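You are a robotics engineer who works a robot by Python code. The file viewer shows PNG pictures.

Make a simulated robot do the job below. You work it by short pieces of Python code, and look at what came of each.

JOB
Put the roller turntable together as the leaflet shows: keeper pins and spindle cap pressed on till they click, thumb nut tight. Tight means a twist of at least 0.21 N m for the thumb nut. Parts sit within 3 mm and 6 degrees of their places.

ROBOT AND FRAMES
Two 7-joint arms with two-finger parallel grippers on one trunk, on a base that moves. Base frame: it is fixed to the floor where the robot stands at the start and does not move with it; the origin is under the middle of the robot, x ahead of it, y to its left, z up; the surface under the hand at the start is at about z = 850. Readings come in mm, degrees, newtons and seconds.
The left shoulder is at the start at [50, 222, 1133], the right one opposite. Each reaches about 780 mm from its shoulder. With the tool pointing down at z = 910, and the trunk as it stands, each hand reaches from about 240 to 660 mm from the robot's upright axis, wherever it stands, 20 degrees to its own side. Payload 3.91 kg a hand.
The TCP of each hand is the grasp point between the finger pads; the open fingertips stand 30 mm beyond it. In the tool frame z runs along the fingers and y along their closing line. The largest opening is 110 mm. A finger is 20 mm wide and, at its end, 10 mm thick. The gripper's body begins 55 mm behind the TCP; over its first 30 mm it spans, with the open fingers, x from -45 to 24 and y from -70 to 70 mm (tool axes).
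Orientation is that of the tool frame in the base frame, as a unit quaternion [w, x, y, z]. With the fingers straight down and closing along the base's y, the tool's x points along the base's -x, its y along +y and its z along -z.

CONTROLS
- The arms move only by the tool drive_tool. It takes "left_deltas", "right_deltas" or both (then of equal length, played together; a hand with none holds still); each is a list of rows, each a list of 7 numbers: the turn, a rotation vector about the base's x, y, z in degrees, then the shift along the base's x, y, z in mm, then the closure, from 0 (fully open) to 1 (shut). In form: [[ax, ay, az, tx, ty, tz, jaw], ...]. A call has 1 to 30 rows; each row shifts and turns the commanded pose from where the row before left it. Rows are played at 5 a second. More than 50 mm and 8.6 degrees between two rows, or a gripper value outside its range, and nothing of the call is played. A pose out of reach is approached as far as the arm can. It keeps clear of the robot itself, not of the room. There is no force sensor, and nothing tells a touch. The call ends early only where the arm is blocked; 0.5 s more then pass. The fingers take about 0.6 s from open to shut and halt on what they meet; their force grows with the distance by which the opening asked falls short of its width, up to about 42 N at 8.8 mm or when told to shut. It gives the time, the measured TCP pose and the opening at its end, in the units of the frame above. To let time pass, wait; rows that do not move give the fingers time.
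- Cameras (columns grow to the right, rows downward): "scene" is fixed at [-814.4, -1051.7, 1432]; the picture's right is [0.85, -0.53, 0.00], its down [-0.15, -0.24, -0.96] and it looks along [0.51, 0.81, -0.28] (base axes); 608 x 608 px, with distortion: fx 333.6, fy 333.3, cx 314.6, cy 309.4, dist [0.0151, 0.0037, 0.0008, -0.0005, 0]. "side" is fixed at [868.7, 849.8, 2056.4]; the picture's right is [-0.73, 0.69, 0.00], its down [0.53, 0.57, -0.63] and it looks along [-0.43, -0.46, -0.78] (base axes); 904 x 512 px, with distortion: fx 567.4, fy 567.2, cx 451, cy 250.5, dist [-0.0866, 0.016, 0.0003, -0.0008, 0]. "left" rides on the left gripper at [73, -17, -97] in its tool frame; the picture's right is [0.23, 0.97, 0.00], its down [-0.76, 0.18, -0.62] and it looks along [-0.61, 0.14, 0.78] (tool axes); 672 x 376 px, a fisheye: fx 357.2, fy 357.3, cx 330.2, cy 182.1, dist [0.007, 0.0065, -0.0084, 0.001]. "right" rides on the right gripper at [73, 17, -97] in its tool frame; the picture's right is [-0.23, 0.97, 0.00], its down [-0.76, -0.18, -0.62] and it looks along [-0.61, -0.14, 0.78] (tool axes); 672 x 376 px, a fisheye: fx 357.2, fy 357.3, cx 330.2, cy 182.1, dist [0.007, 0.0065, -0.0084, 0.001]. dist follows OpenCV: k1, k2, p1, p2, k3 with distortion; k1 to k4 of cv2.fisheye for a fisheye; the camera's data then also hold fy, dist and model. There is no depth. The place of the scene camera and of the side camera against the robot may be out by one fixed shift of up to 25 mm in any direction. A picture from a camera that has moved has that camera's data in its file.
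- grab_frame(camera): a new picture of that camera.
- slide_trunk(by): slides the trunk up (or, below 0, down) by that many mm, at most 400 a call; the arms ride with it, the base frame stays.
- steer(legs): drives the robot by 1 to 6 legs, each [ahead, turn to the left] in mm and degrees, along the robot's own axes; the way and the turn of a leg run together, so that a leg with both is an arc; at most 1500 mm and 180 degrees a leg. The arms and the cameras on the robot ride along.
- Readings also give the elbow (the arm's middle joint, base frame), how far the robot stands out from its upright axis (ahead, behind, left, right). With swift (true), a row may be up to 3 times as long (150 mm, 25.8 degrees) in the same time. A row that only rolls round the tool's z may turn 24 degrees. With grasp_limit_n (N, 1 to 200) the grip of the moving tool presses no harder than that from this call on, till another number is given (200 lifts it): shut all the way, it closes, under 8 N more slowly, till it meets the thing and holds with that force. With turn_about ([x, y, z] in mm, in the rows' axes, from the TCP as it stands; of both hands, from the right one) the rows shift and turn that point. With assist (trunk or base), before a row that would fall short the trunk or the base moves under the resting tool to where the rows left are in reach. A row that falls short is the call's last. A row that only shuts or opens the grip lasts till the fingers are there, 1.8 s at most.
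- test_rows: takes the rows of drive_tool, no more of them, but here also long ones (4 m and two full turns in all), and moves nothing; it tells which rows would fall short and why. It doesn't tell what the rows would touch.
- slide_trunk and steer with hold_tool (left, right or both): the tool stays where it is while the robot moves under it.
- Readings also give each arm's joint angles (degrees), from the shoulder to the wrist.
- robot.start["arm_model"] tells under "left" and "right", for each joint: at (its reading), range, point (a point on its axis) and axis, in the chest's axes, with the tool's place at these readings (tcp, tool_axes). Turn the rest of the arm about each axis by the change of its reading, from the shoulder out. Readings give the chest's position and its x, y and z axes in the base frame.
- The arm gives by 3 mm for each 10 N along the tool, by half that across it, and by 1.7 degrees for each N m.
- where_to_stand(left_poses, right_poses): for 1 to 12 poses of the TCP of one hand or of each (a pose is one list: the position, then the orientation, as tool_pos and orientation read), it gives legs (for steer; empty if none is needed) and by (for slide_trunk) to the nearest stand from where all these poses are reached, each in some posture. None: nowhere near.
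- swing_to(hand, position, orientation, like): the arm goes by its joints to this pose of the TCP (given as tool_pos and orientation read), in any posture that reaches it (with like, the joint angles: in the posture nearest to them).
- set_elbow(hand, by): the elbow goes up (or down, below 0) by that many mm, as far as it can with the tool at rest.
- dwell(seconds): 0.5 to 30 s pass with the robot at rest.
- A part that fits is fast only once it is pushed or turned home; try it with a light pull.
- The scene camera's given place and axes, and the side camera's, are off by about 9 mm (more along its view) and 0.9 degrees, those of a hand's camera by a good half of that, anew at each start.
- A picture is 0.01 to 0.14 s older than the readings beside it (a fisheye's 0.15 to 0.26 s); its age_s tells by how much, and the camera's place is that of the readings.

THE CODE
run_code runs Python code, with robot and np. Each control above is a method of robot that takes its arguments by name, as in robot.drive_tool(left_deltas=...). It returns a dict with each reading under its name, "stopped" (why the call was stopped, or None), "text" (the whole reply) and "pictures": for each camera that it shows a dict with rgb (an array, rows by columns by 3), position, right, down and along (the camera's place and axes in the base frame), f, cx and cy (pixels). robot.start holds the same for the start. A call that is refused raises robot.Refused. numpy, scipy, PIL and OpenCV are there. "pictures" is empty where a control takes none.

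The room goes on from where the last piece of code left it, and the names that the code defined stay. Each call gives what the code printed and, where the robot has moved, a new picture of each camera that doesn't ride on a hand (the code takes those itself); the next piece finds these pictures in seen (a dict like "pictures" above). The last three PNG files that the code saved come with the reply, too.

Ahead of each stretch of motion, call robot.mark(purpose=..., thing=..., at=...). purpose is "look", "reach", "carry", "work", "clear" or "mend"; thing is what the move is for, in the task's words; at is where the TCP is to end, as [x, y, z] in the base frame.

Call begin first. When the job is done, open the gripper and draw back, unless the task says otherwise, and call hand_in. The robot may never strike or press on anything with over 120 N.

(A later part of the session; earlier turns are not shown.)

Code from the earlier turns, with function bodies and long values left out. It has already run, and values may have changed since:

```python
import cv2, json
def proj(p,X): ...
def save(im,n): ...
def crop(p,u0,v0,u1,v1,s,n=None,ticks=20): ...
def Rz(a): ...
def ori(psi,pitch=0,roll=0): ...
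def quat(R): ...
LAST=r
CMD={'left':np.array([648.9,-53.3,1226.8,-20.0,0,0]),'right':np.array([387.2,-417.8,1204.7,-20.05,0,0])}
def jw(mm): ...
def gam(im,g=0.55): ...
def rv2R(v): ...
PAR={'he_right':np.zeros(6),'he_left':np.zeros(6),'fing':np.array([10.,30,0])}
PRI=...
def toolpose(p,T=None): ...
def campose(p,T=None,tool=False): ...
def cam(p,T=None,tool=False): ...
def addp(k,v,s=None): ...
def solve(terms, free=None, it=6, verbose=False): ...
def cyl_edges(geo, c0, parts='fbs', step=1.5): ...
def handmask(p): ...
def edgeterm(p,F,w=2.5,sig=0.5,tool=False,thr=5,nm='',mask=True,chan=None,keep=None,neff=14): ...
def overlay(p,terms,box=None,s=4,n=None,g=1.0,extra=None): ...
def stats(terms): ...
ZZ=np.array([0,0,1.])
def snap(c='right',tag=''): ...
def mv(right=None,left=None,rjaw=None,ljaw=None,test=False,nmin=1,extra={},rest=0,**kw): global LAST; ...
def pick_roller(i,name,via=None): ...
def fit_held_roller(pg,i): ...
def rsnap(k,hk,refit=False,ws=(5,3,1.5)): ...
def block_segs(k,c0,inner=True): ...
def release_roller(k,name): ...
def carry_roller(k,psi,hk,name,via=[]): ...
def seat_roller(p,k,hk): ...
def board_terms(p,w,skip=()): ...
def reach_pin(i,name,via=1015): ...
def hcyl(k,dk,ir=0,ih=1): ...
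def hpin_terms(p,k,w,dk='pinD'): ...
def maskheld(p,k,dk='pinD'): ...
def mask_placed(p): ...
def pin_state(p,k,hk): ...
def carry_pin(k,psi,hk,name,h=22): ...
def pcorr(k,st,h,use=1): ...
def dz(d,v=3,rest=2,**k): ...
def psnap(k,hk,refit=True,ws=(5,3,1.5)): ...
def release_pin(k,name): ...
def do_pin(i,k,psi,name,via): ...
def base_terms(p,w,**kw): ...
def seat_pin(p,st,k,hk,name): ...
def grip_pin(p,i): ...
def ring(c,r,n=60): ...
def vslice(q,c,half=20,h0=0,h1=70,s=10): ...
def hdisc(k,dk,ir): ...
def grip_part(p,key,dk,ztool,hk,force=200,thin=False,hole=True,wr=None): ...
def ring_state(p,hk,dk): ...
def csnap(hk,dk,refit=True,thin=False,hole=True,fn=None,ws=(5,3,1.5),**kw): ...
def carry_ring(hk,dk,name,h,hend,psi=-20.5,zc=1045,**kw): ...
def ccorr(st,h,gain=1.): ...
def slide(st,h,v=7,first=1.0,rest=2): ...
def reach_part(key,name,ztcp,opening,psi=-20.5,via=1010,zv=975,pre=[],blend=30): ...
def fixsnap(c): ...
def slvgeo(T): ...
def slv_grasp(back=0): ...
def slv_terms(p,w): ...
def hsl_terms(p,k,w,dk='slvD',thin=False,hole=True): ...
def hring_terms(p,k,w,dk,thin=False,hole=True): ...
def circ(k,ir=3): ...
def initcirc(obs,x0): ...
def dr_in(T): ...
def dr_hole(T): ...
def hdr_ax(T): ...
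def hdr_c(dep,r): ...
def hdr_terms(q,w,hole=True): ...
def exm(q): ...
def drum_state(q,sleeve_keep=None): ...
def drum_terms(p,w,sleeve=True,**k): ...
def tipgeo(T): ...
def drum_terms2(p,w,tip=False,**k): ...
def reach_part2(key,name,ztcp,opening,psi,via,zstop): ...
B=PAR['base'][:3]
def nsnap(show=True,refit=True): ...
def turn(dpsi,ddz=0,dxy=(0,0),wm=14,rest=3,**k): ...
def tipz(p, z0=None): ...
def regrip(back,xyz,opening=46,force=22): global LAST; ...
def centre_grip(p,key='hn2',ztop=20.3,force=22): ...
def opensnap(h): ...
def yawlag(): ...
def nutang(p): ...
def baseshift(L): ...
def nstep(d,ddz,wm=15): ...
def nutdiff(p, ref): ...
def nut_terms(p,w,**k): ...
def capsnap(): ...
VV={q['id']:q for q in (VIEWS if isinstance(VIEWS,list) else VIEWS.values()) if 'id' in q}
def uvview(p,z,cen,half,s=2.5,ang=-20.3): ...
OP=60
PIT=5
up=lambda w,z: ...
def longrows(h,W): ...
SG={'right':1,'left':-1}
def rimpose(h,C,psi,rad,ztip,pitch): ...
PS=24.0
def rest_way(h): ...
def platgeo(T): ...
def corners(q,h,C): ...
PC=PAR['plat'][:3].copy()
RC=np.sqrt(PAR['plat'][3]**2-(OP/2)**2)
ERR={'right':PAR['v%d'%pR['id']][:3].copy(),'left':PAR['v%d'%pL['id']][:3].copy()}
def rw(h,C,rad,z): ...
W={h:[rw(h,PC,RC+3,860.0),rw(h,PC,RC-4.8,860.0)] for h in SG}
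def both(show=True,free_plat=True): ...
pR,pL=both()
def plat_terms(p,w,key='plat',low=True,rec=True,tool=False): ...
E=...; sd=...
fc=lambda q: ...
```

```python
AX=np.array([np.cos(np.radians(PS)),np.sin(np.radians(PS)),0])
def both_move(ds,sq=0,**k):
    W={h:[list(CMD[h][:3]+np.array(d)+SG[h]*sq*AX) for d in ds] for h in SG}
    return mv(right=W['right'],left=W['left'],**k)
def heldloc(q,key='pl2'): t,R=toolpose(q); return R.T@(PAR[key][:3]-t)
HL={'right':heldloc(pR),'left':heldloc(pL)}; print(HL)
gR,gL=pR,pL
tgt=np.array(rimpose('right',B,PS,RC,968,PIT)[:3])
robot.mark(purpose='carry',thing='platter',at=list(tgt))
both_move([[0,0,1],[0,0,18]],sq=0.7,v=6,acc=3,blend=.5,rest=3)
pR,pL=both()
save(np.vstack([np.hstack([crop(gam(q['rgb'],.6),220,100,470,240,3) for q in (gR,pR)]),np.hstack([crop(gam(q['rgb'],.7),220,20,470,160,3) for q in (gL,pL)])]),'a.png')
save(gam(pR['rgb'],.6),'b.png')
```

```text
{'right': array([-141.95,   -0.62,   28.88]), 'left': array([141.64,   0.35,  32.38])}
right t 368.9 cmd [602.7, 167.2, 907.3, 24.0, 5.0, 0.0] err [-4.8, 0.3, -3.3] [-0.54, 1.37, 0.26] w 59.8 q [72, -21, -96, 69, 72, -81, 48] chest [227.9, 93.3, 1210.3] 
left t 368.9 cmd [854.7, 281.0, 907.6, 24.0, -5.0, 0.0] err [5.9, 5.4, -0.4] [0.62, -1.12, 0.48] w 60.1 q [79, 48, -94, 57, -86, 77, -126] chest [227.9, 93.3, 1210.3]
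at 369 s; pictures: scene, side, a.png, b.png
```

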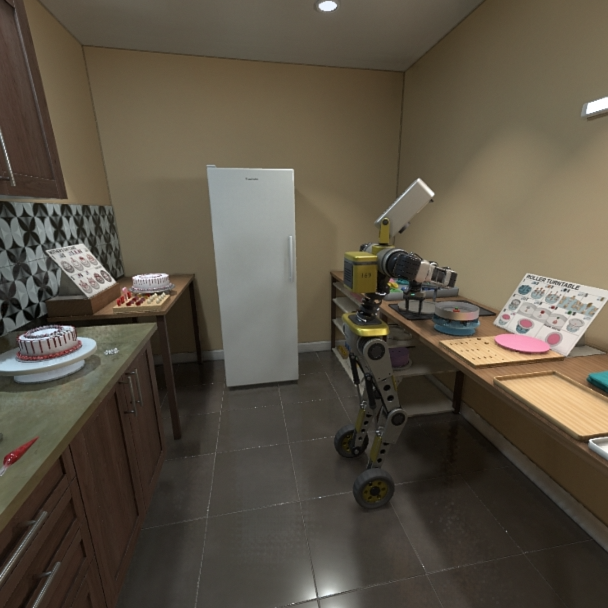

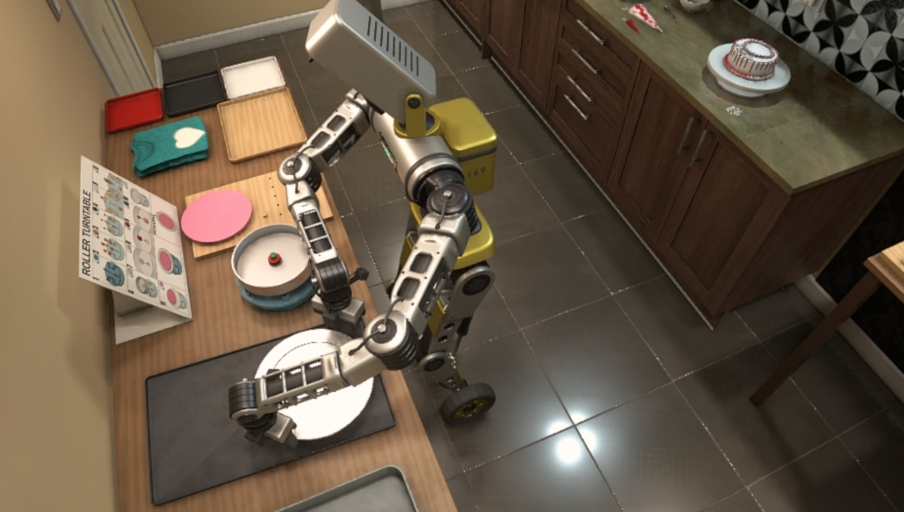

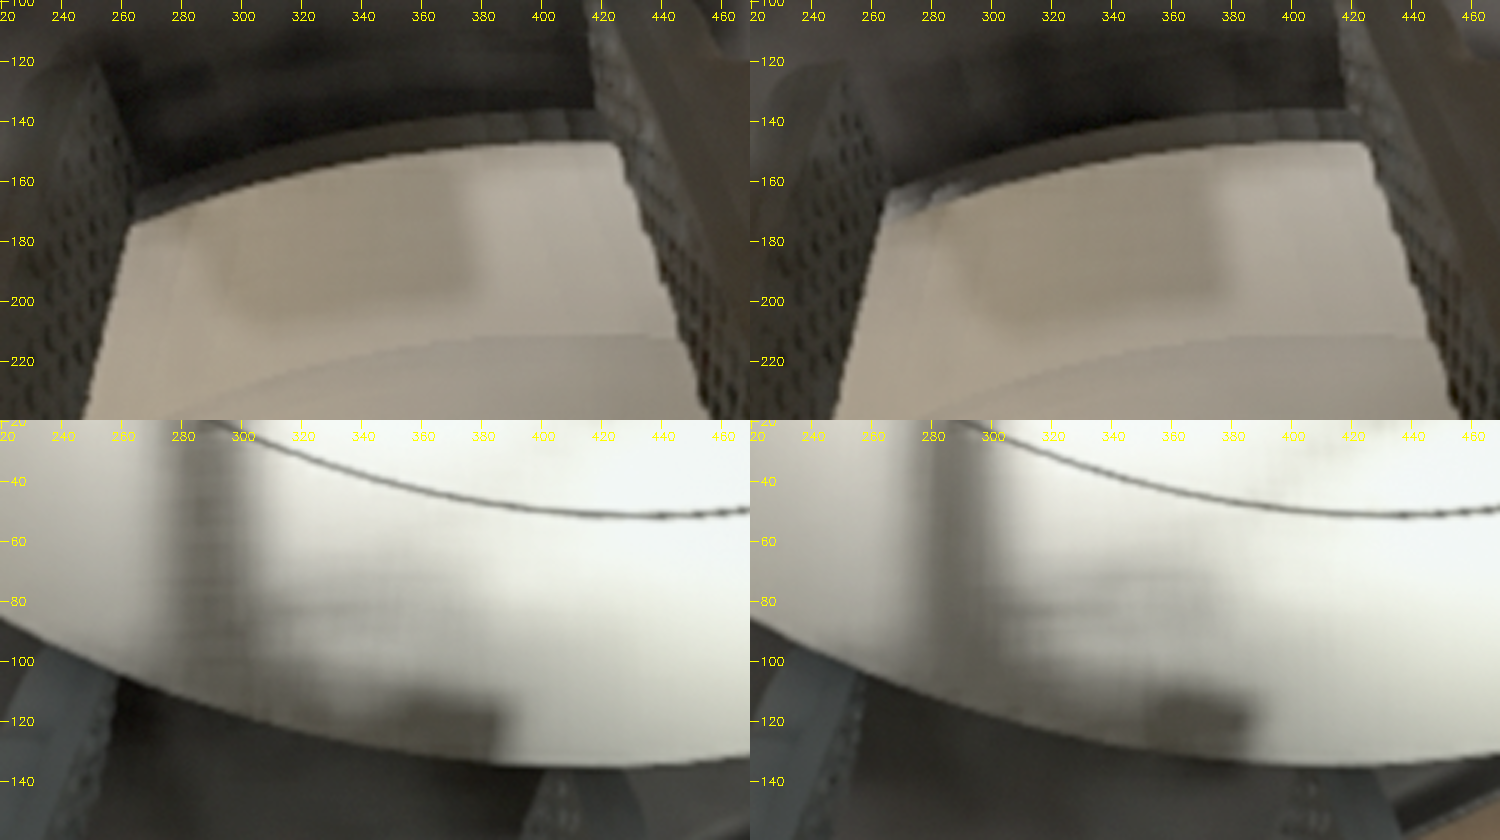

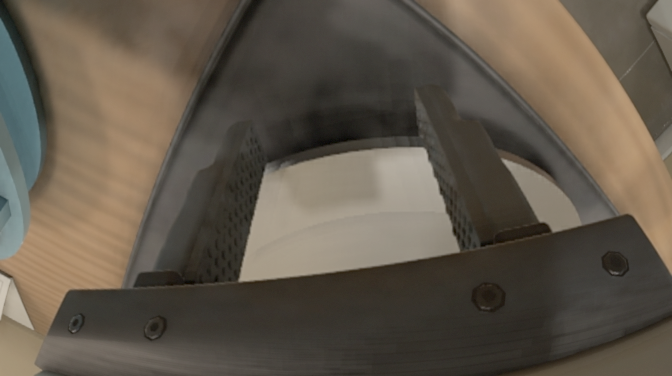

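```python
DC=np.r_[(B[:2]+[1.0,-0.6]),0]
dxy=DC-np.r_[PAR['pl2'][:2],0]; u=dxy/np.linalg.norm(dxy)
ds=[[0,0,55],u*55+[0,0,125],dxy+[0,0,122],dxy+[0,0,112]]
W={h:[list(CMD[h][:3]+np.array(d)) for d in ds] for h in SG}
print(mv(right=W['right'],left=W['left'],test=True,v=19,acc=3.5,vend=3,blend=[30,35,8,8]))
both_move(ds,v=19,acc=3.5,vend=3,blend=[30,35,8,8],rest=2)
pR,pL=both()
save(np.vstack([np.hstack([crop(gam(q['rgb'],.6),220,100,470,240,3) for q in (gR,pR)]),np.hstack([crop(gam(q['rgb'],.7),220,20,470,160,3) for q in (gL,pL)])]),'a.png')
overlay(pR,[],None,2,'b.png',g=.7,extra=np.vstack([proj(cam(pR),ring(B,110.17,120)),proj(cam(pR),ring(B+ZZ*32,100.5,120))])); save(gam(pL['rgb'],.7),'c.png')
```

```text
28 rows: every row is in reach
every row is in reach
right t 375.0 cmd [494.8, -141.2, 1019.3, 24.0, 5.0, 0.0] err [-4.3, 0.8, -1.4] [-0.56, 1.48, 0.15] w 59.8 q [80, 45, -79, 130, 84, -94, 39] chest [227.6, 92.9, 1208.6] 
left t 375.0 cmd [746.8, -27.3, 1019.6, 24.0, -5.0, 0.0] err [6.3, 2.6, 2.1] [0.6, -1.0, 0.59] w 60.2 q [91, 16, -92, 66, -84, 88, -85] chest [227.6, 92.9, 1208.6]
at 375 s; pictures: scene, side, a.png, b.png, c.png
```

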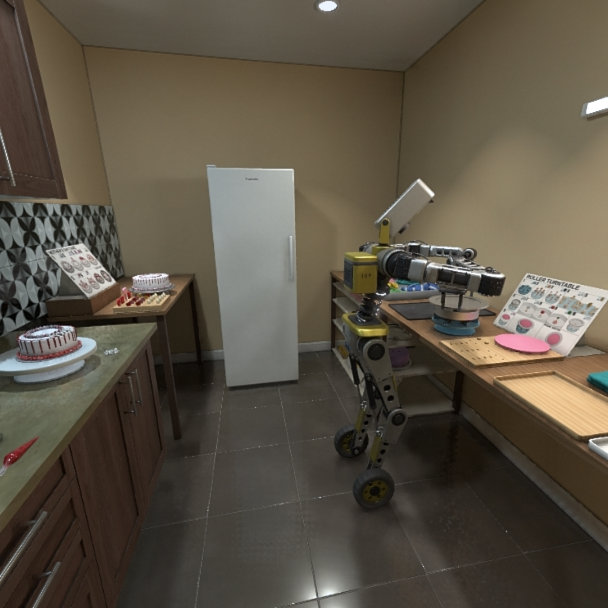

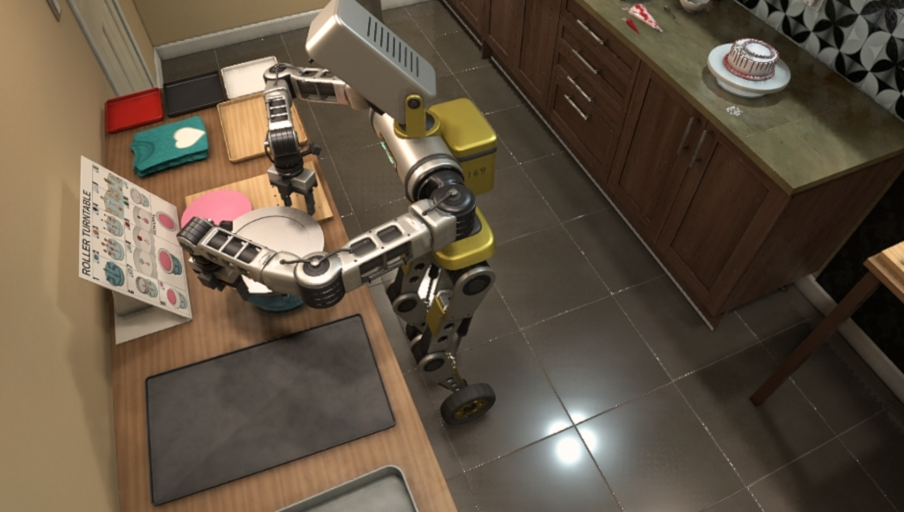

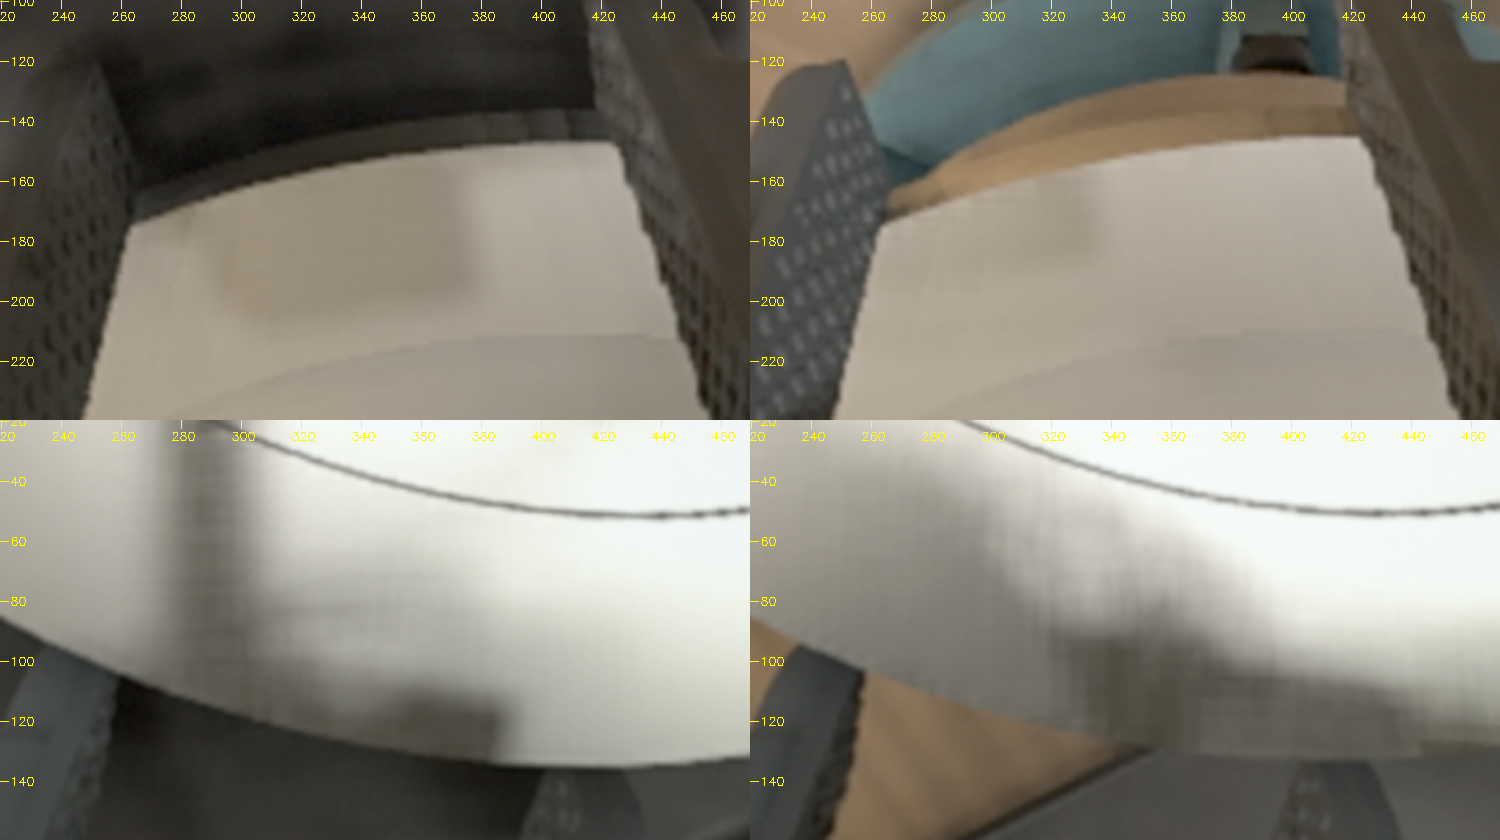

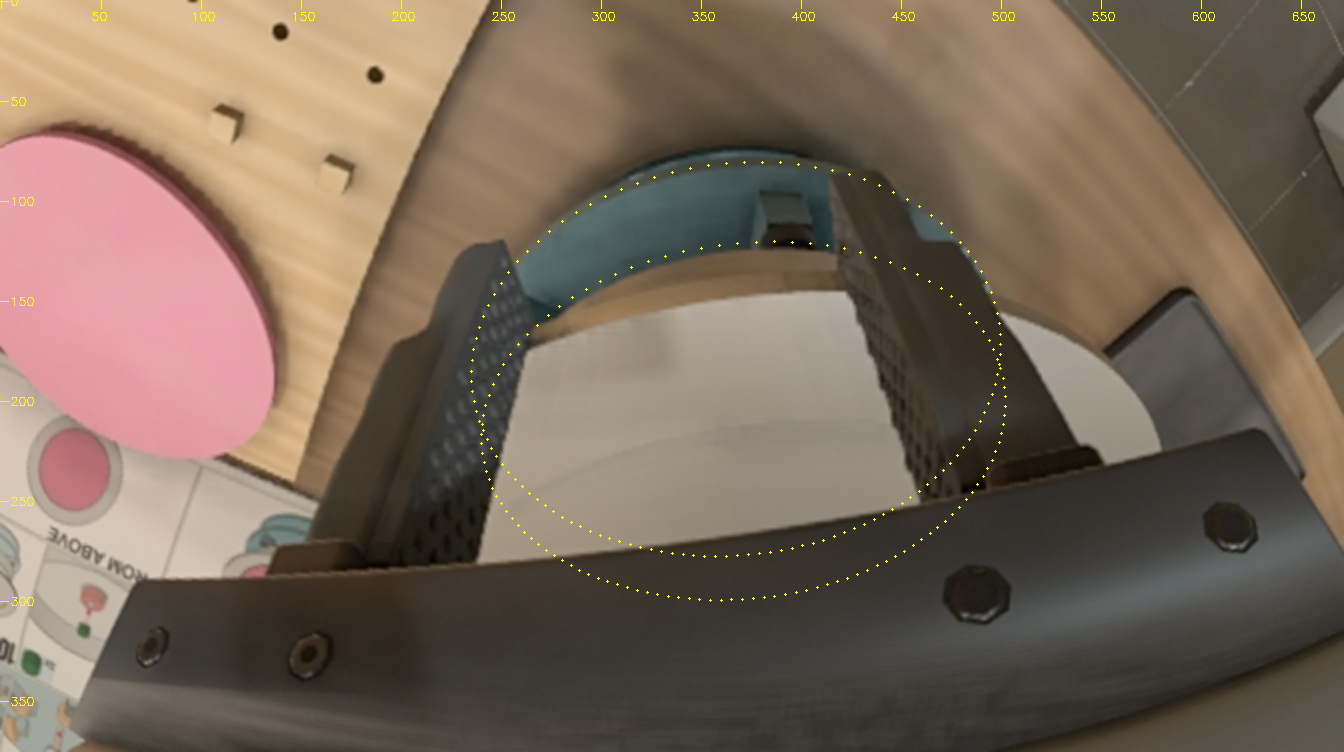

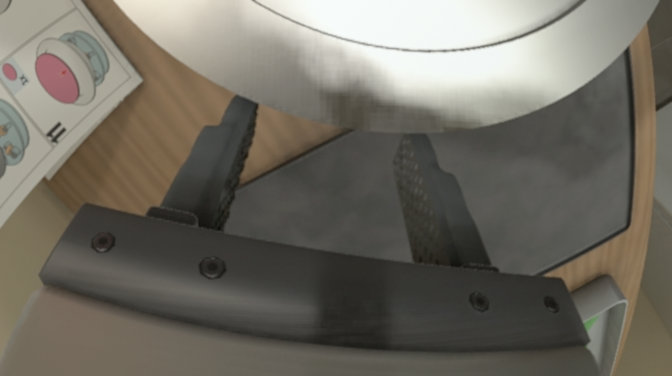

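```python
def pgeo(key,dz,r):
    def g(T):
        c=T[key]; ax=rv2R([c[3],c[4],0])@ZZ; rr=r(T); d=dz(T); return c[:3]-ax*d,c[:3],rr
    return g
def plat_terms3(p,w,key,low=True,rec=True):
    c0=campose(p)[0]; R_=lambda T:T['plat'][3]
    out=[edgeterm(p,cyl_edges(pgeo(key,lambda T:.01,R_),c0,'f',2),w,nm='pt',neff=25,thr=6 if w>3 else 3,mask=True)]
    if low and w<3: out.append(edgeterm(p,cyl_edges(pgeo(key,lambda T:T['plD'][0],R_),c0,'b',2),w,nm='pb',neff=10,thr=1.5))
    if rec and w<3: out.append(edgeterm(p,cyl_edges(pgeo(key,lambda T:.01,lambda T:T['plD'][1]),c0,'f',2),min(w,2),nm='pr',neff=10,thr=1.2,keep=lambda X,uv:((X-PAR[key][:3])[:,:2]*(X-c0)[:,:2]).sum(1)<0))
    return [f for f in out if f]
addp('dlow',[33.5],[2.])
def under_terms(p,w,key):
    c0=campose(p)[0]; c=PAR[key]
    m=handmask(p).astype(np.uint8); X=np.vstack([ring(c[:3],137,90),ring(c[:3]-ZZ*7.5,137,90)]); cv2.fillConvexPoly(m,cv2.convexHull(np.round(proj(cam(p),X)).astype(np.int32)),1)
    old=p.get('mask'); p['mask']=m>0
    near=lambda X,uv:((X-B)[:,:2]*(c0-B)[:2]).sum(1)>0.3*100*np.linalg.norm((c0-B)[:2])
    def circ2(fc,r,n=240):
        an=np.linspace(0,2*np.pi,n,endpoint=False); U=np.stack([np.cos(an),np.sin(an),0*an],1); Tn=np.stack([-np.sin(an),np.cos(an),0*an],1)
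        return lambda T:(fc(T)+r*U,Tn)
    out=[edgeterm(p,circ2(lambda T:T['base'][:3],110.17),min(w,2.5),nm='deck',neff=20,thr=2,keep=near),
         edgeterm(p,circ2(lambda T:np.r_[T['dP'][:2],B[2]+T['dlow'][0]],100.55),w,nm='dlow',neff=20,thr=4,keep=near)]+board_terms(p,w)
    p['mask']=old if old is not None else handmask(p)
    return [f for f in out if f]
def platfit(pR,pL,key,show=True):
    tR,RR_=toolpose(pR); tL,RL=toolpose(pL); c0=(tR+RR_@HL['right']+tL+RL@HL['left'])/2
    addp(key,list(c0)+[0,0],[3,3,3,1,1])
    for q in (pR,pL): PRI['v%d'%q['id']][1][:3]=1.2
    for w in (6,4,2.5,1.5):
        E=plat_terms3(pR,w,key)+plat_terms3(pL,w,key,low=False,rec=False)+under_terms(pR,w,key)
        sd=solve(E,free=[key,'dlow','v%d'%pR['id'],'v%d'%pL['id']],it=3)
    stats(E); c=PAR[key]; print('platter top vs base',(c[:3]-B).round(2),'vs drum',(c[:2]-PAR['dP'][:2]).round(2),'tilt',c[3:].round(2),'sd',sd[key].round(2),'dlow',PAR['dlow'])
    print(PAR['v%d'%pR['id']],PAR['v%d'%pL['id']])
    if show: overlay(pR,E,(0,40,600,260),2.2 and 2,'a.png',g=.7); overlay(pR,E,(240,60,440,230),6,'b.png',g=.7); overlay(pL,E,(100,0,672,170),2,'c.png',g=.7)
    return E
E=platfit(pR,pL,'pl3')
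```

```text
{196: (195, 0.1), 197: (33, 0.11)}
platter top vs base [ 3.11 -1.37 98.44] vs drum [ 1.86 -0.77] tilt [-0.97 -0.44] sd [0.38 0.51 0.62 0.29 0.22] dlow [32.11]
[-3.09 -1.06 -1.1  -0.5   1.46  0.23] [ 6.59  2.39  1.53  0.58 -0.93  0.53]
at 375 s; pictures: a.png, b.png, c.png
```

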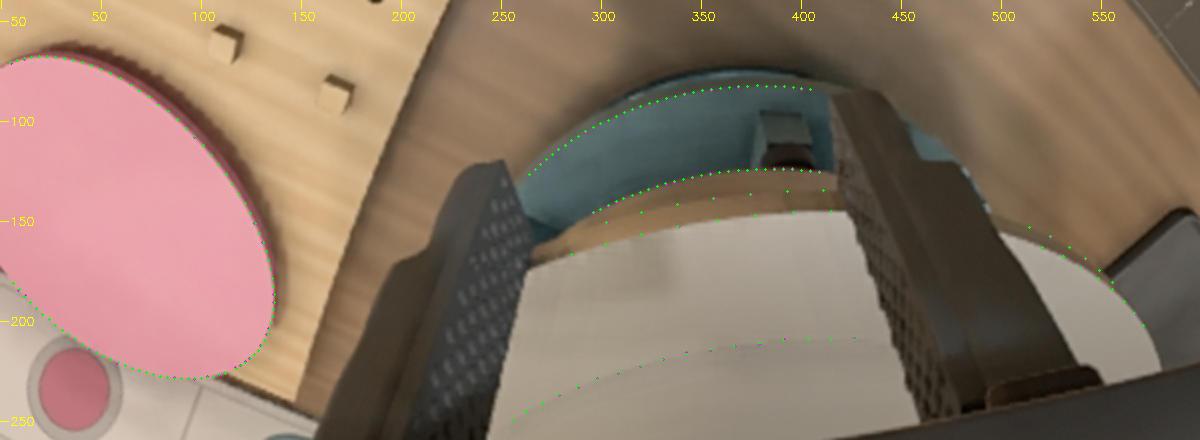

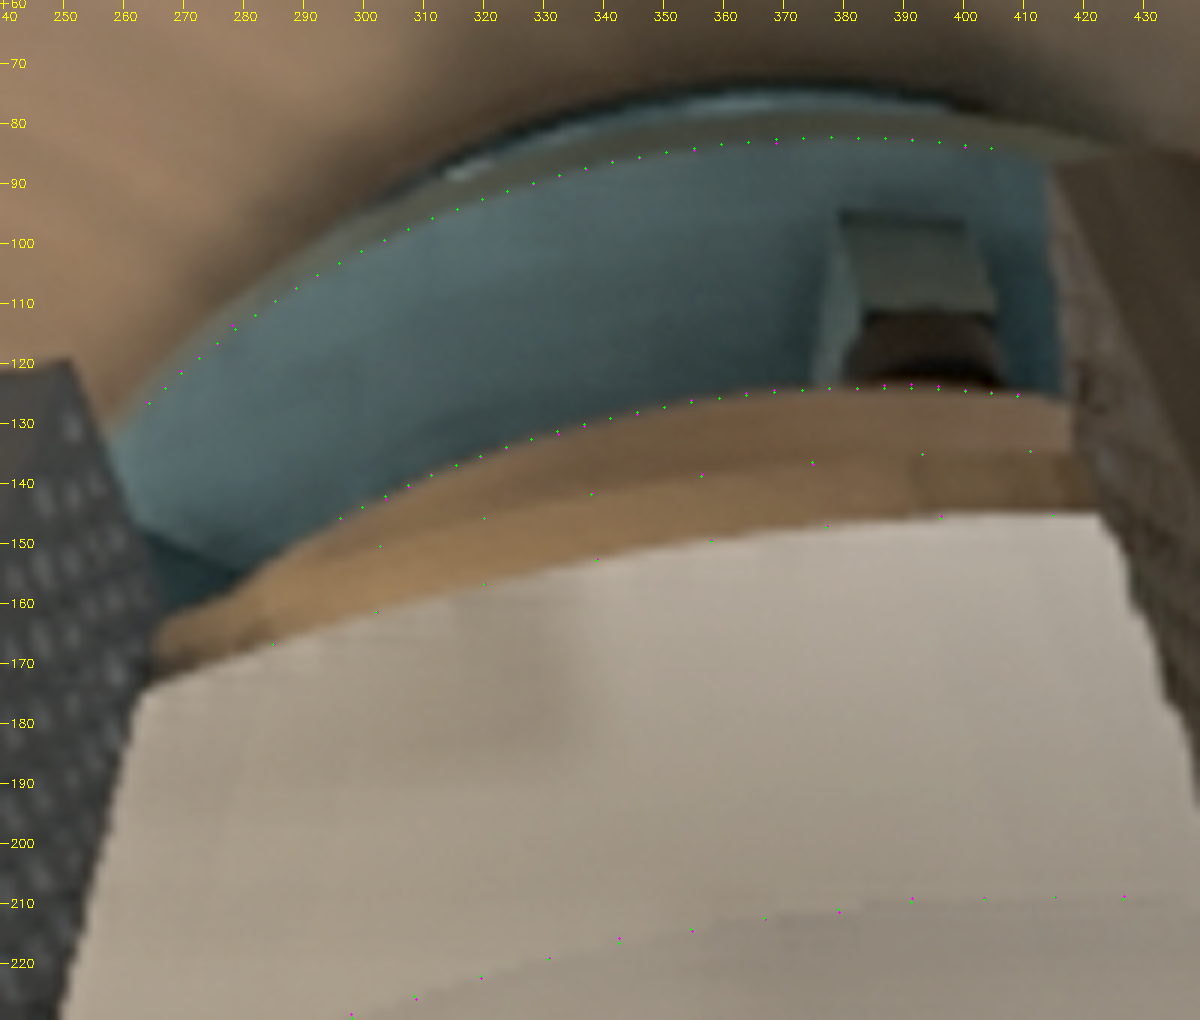

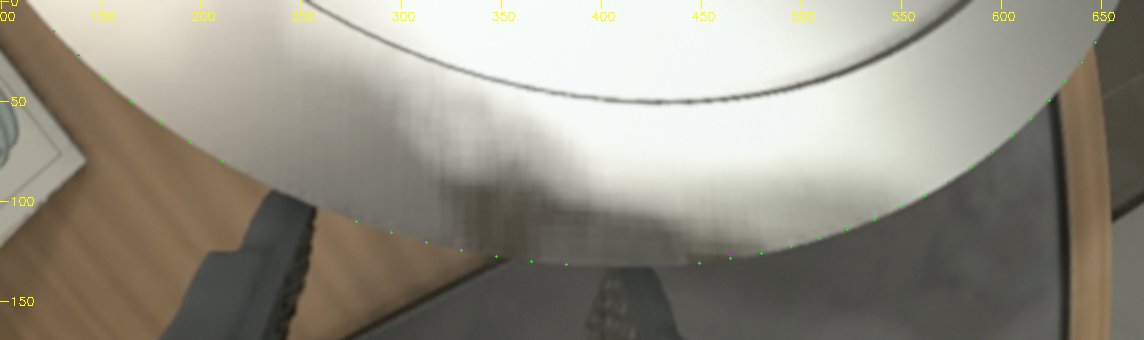

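```python
c=PAR['pl3']; d=np.r_[PAR['dP'][:2]-c[:2],0]
PRI['dlow']=(PAR['dlow'].copy(),np.array([.3]))
both_move([d+[0,0,-5],d+[0,0,79.3-(c[2]-B[2])]],v=5,acc=3,vend=1.5,blend=2,rest=3)
pR,pL=both(); E=platfit(pR,pL,'pl4')
```

```text
right t 377.1 cmd [492.9, -140.4, 1000.2, 24.0, 5.0, 0.0] err [-5.0, -0.5, -3.2] [-0.43, 1.39, 0.27] w 59.8 q [77, 45, -81, 130, 80, -92, 39] chest [227.6, 92.9, 1208.6] 
left t 377.1 cmd [744.9, -26.6, 1000.4, 24.0, -5.0, 0.0] err [4.2, 3.5, 0.3] [0.57, -0.89, 0.48] w 60.2 q [89, 16, -92, 66, -85, 86, -85] chest [227.6, 92.9, 1208.6] 
{198: (158, 0.13), 199: (33, 0.2)}
platter top vs base [-0.04 -0.79 78.72] vs drum [-1.29 -0.19] tilt [-1.13 -0.27] sd [0.41 0.52 0.62 0.29 0.22] dlow [32.11]
[-4.14 -1.22 -1.49 -0.39  1.4   0.34] [ 5.24  2.2   0.72  0.54 -0.78  0.59]
at 377 s; pictures: scene, side, a.png, b.png, c.png
```

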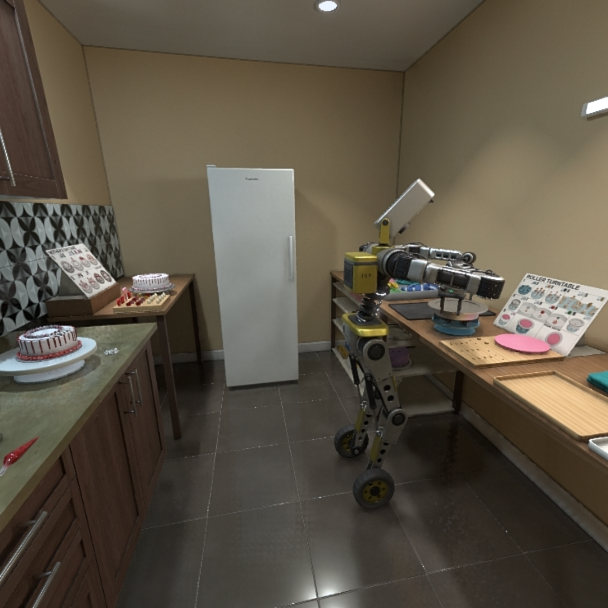

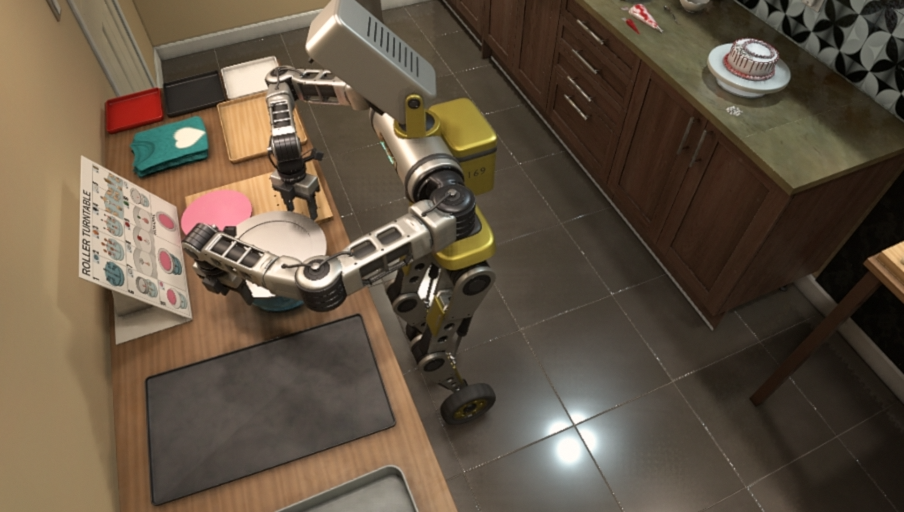

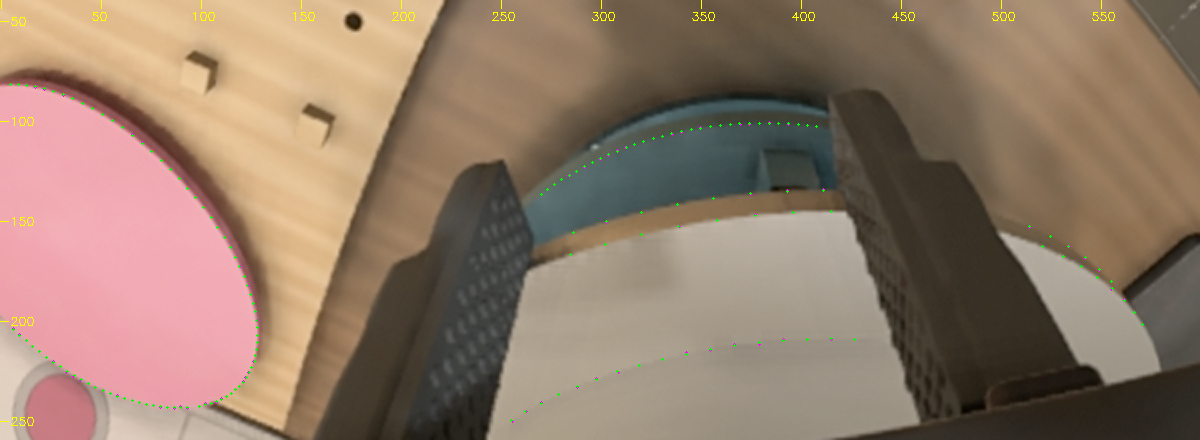

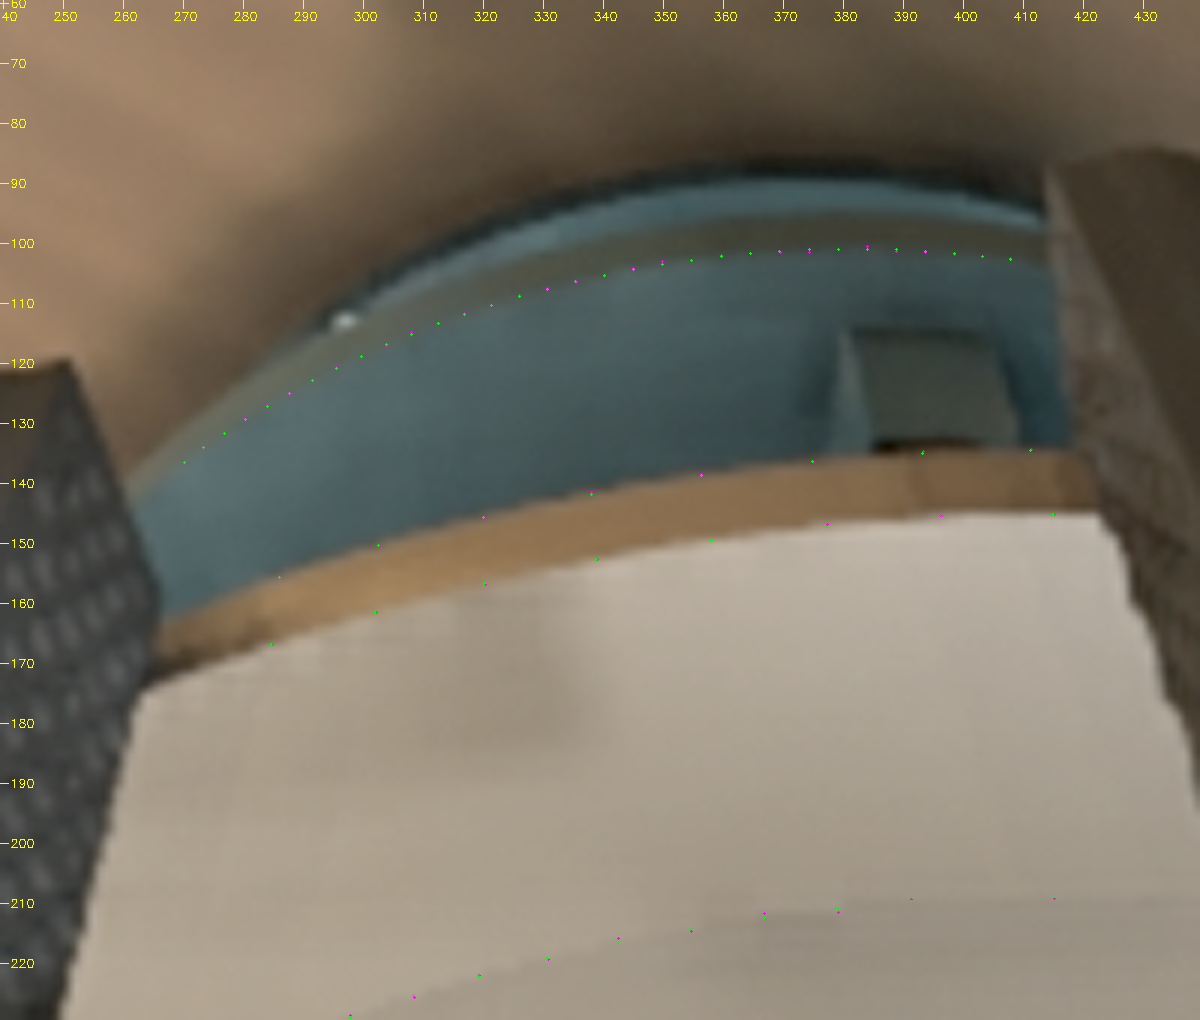

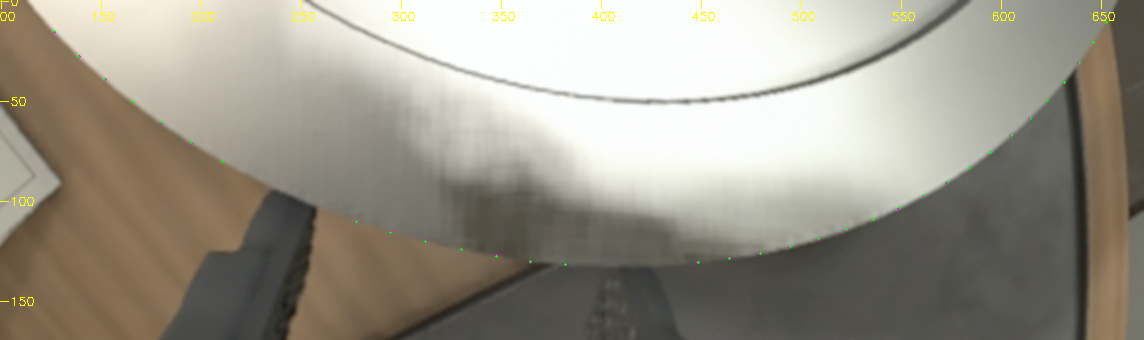

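```python
both_move([[0.8,0.1,-5.5]],v=2.5,acc=2,vend=1.5,rest=3)
pR,pL=both(); E=platfit(pR,pL,'pl5')
```

```text
right t 378.6 cmd [493.7, -140.3, 994.7, 24.0, 5.0, 0.0] err [-5.5, -0.3, 1.5] [-0.34, 0.94, 0.26] w 59.8 q [77, 45, -81, 130, 80, -91, 39] chest [226.6, 93.9, 1209.1] 
left t 378.6 cmd [745.7, -26.5, 994.9, 24.0, -5.0, 0.0] err [4.1, 3.2, 3.6] [0.01, -1.01, 0.5] w 60.1 q [89, 16, -92, 67, -85, 86, -85] chest [226.6, 93.9, 1209.1] 
{200: (158, 0.11), 201: (34, 0.14)}
platter top vs base [ 0.01 -0.45 76.98] vs drum [-1.23  0.15] tilt [-0.04  0.17] sd [0.42 0.53 0.63 0.29 0.22] dlow [32.11]
[-5.36 -1.1   2.08 -0.31  1.04  0.23] [ 4.36  2.87  4.14 -0.03 -0.89  0.62]
at 379 s; pictures: scene, side, a.png, b.png, c.png
```

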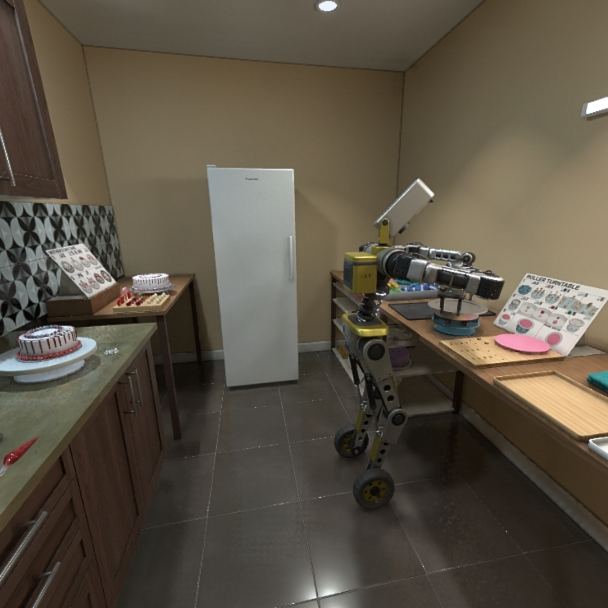

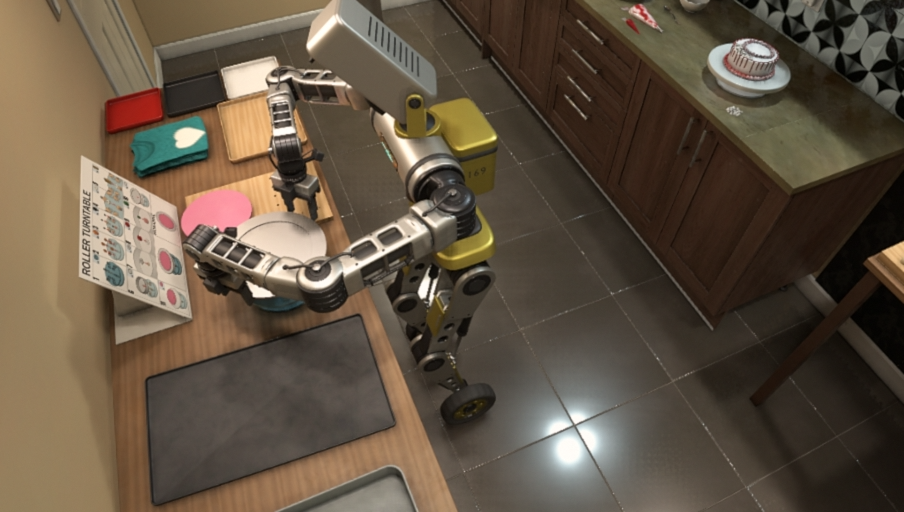

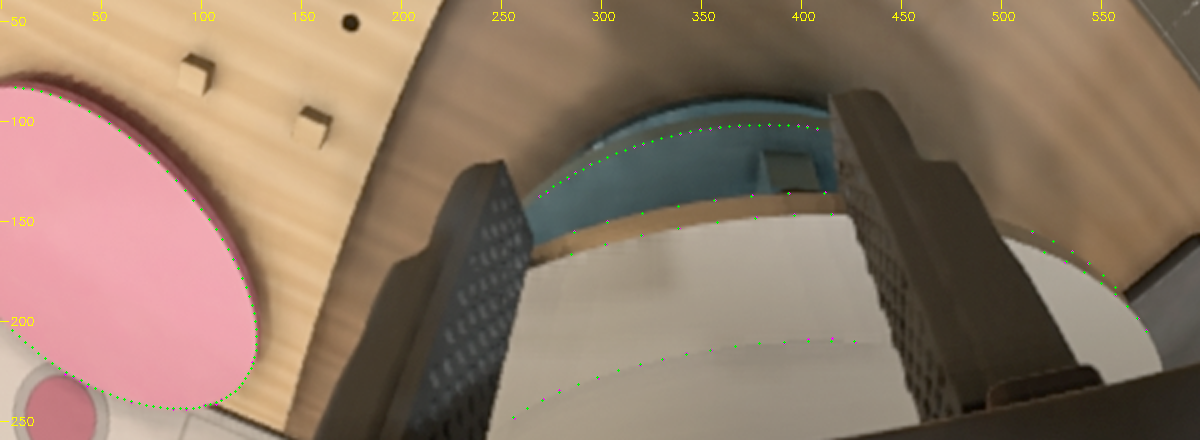

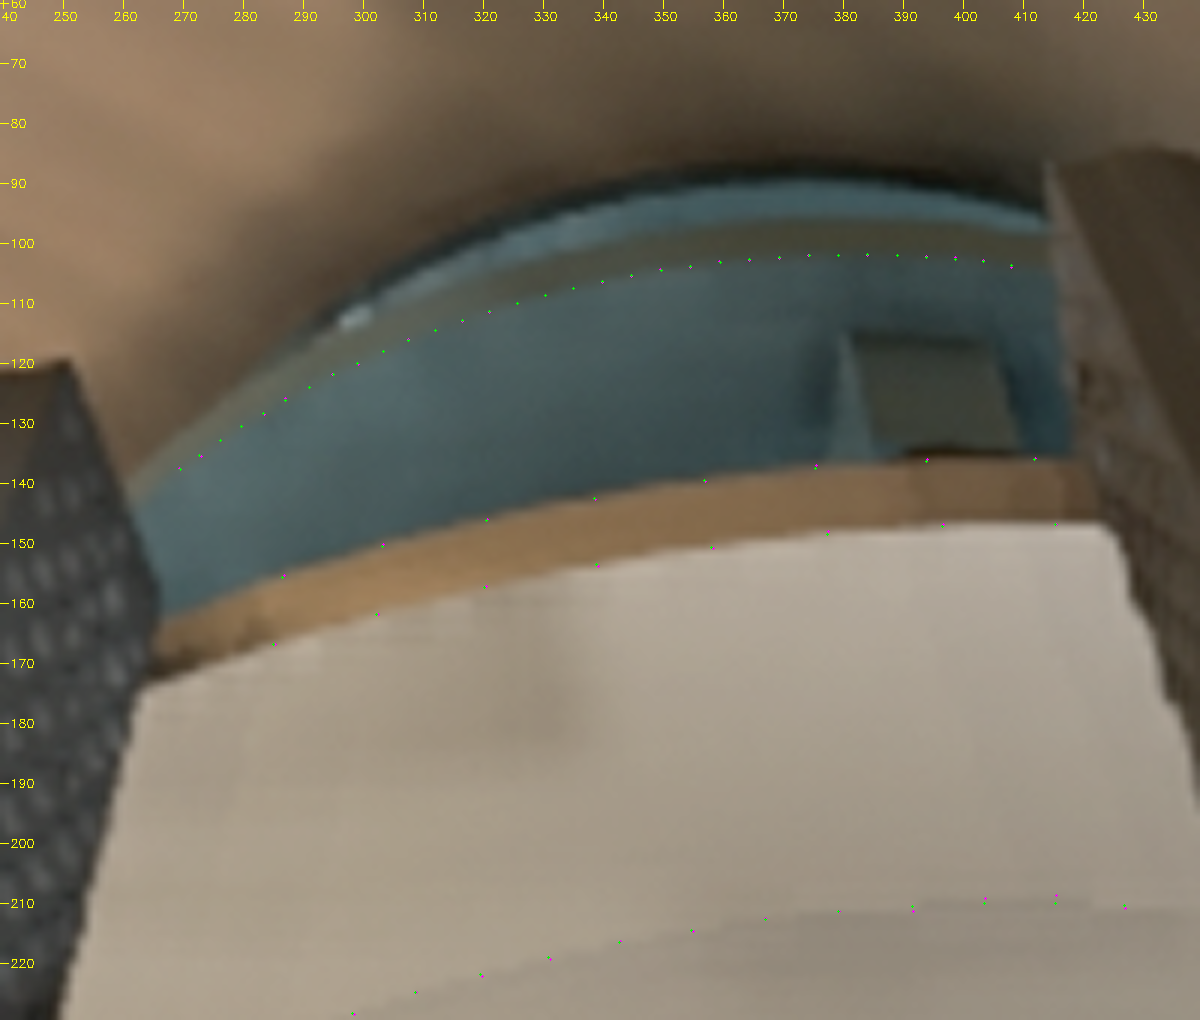

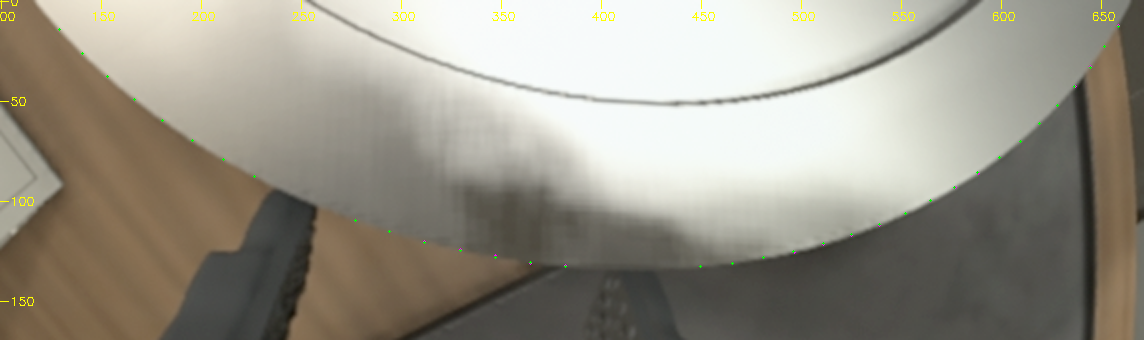

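```python
print(LAST['stands out'],LAST['robot x, y, heading'],LAST['chest position'])
S=fixsnap('side'); Cn=fixsnap('scene')
x0,y0,hd=LAST['robot x, y, heading']
def rp(u,v,z): return np.r_[np.array([x0,y0])+(Rz(hd)@[u,v,0])[:2],z]
def drawbox(im,q,box,s,pts,col):
    uv=proj(cam(q),np.array(pts)); P_=((uv-[box[0],box[1]]+.5)*s).astype(np.int32); cv2.polylines(im,[P_],True,col,1)
box=(340,120,540,440); im=crop(gam(S['rgb'],.8),*box,4)
for z,col in ((850,(0,255,255)),): 
    drawbox(im,S,box,4,[rp(110,110,z),rp(110,-110,z),rp(-110,-110,z),rp(-110,110,z)],col); drawbox(im,S,box,4,[rp(222,400,z),rp(222,-400,z)],(255,0,255))
save(im,'a.png')
box=(310,230,500,520); im=crop(gam(Cn['rgb'],.7),*box,4)
for z,col in ((850,(0,255,255)),): 
    drawbox(im,Cn,box,4,[rp(110,110,z),rp(110,-110,z),rp(-110,-110,z),rp(-110,110,z)],col); drawbox(im,Cn,box,4,[rp(222,400,z),rp(222,-400,z)],(255,0,255)); drawbox(im,Cn,box,4,[rp(222,400,0),rp(222,-400,0)],(255,0,255))
save(im,'b.png')
M=PAR['mat'][:3].copy(); RM=np.sqrt(99.9**2-25**2)
def ps(h,C,psi,rad,z): w=rimpose(h,C,psi,rad,z,0); return w[:3]+list(quat(ori(*w[3:])))
for psi in (47,):
    r=robot.where_to_stand(left_poses=[ps('left',M,psi,RM+8,878),ps('left',M,psi,RM,1000),ps('left',B,psi,RM,978)],right_poses=[ps('right',M,psi,RM+8,878),ps('right',M,psi,RM,1000),ps('right',B,psi,RM,978)]); print(r['text'])
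```

```text
[592.0, 293.0, 353.0, 485.0] [226.2, 92.5, -20.3] [226.6, 93.9, 1209.1]
legs: [[0.0, -63.4], [167.7, 0.0], [0.0, 48.4]]
by: 0.0
at 379 s; pictures: scene, side, a.png, b.png
```

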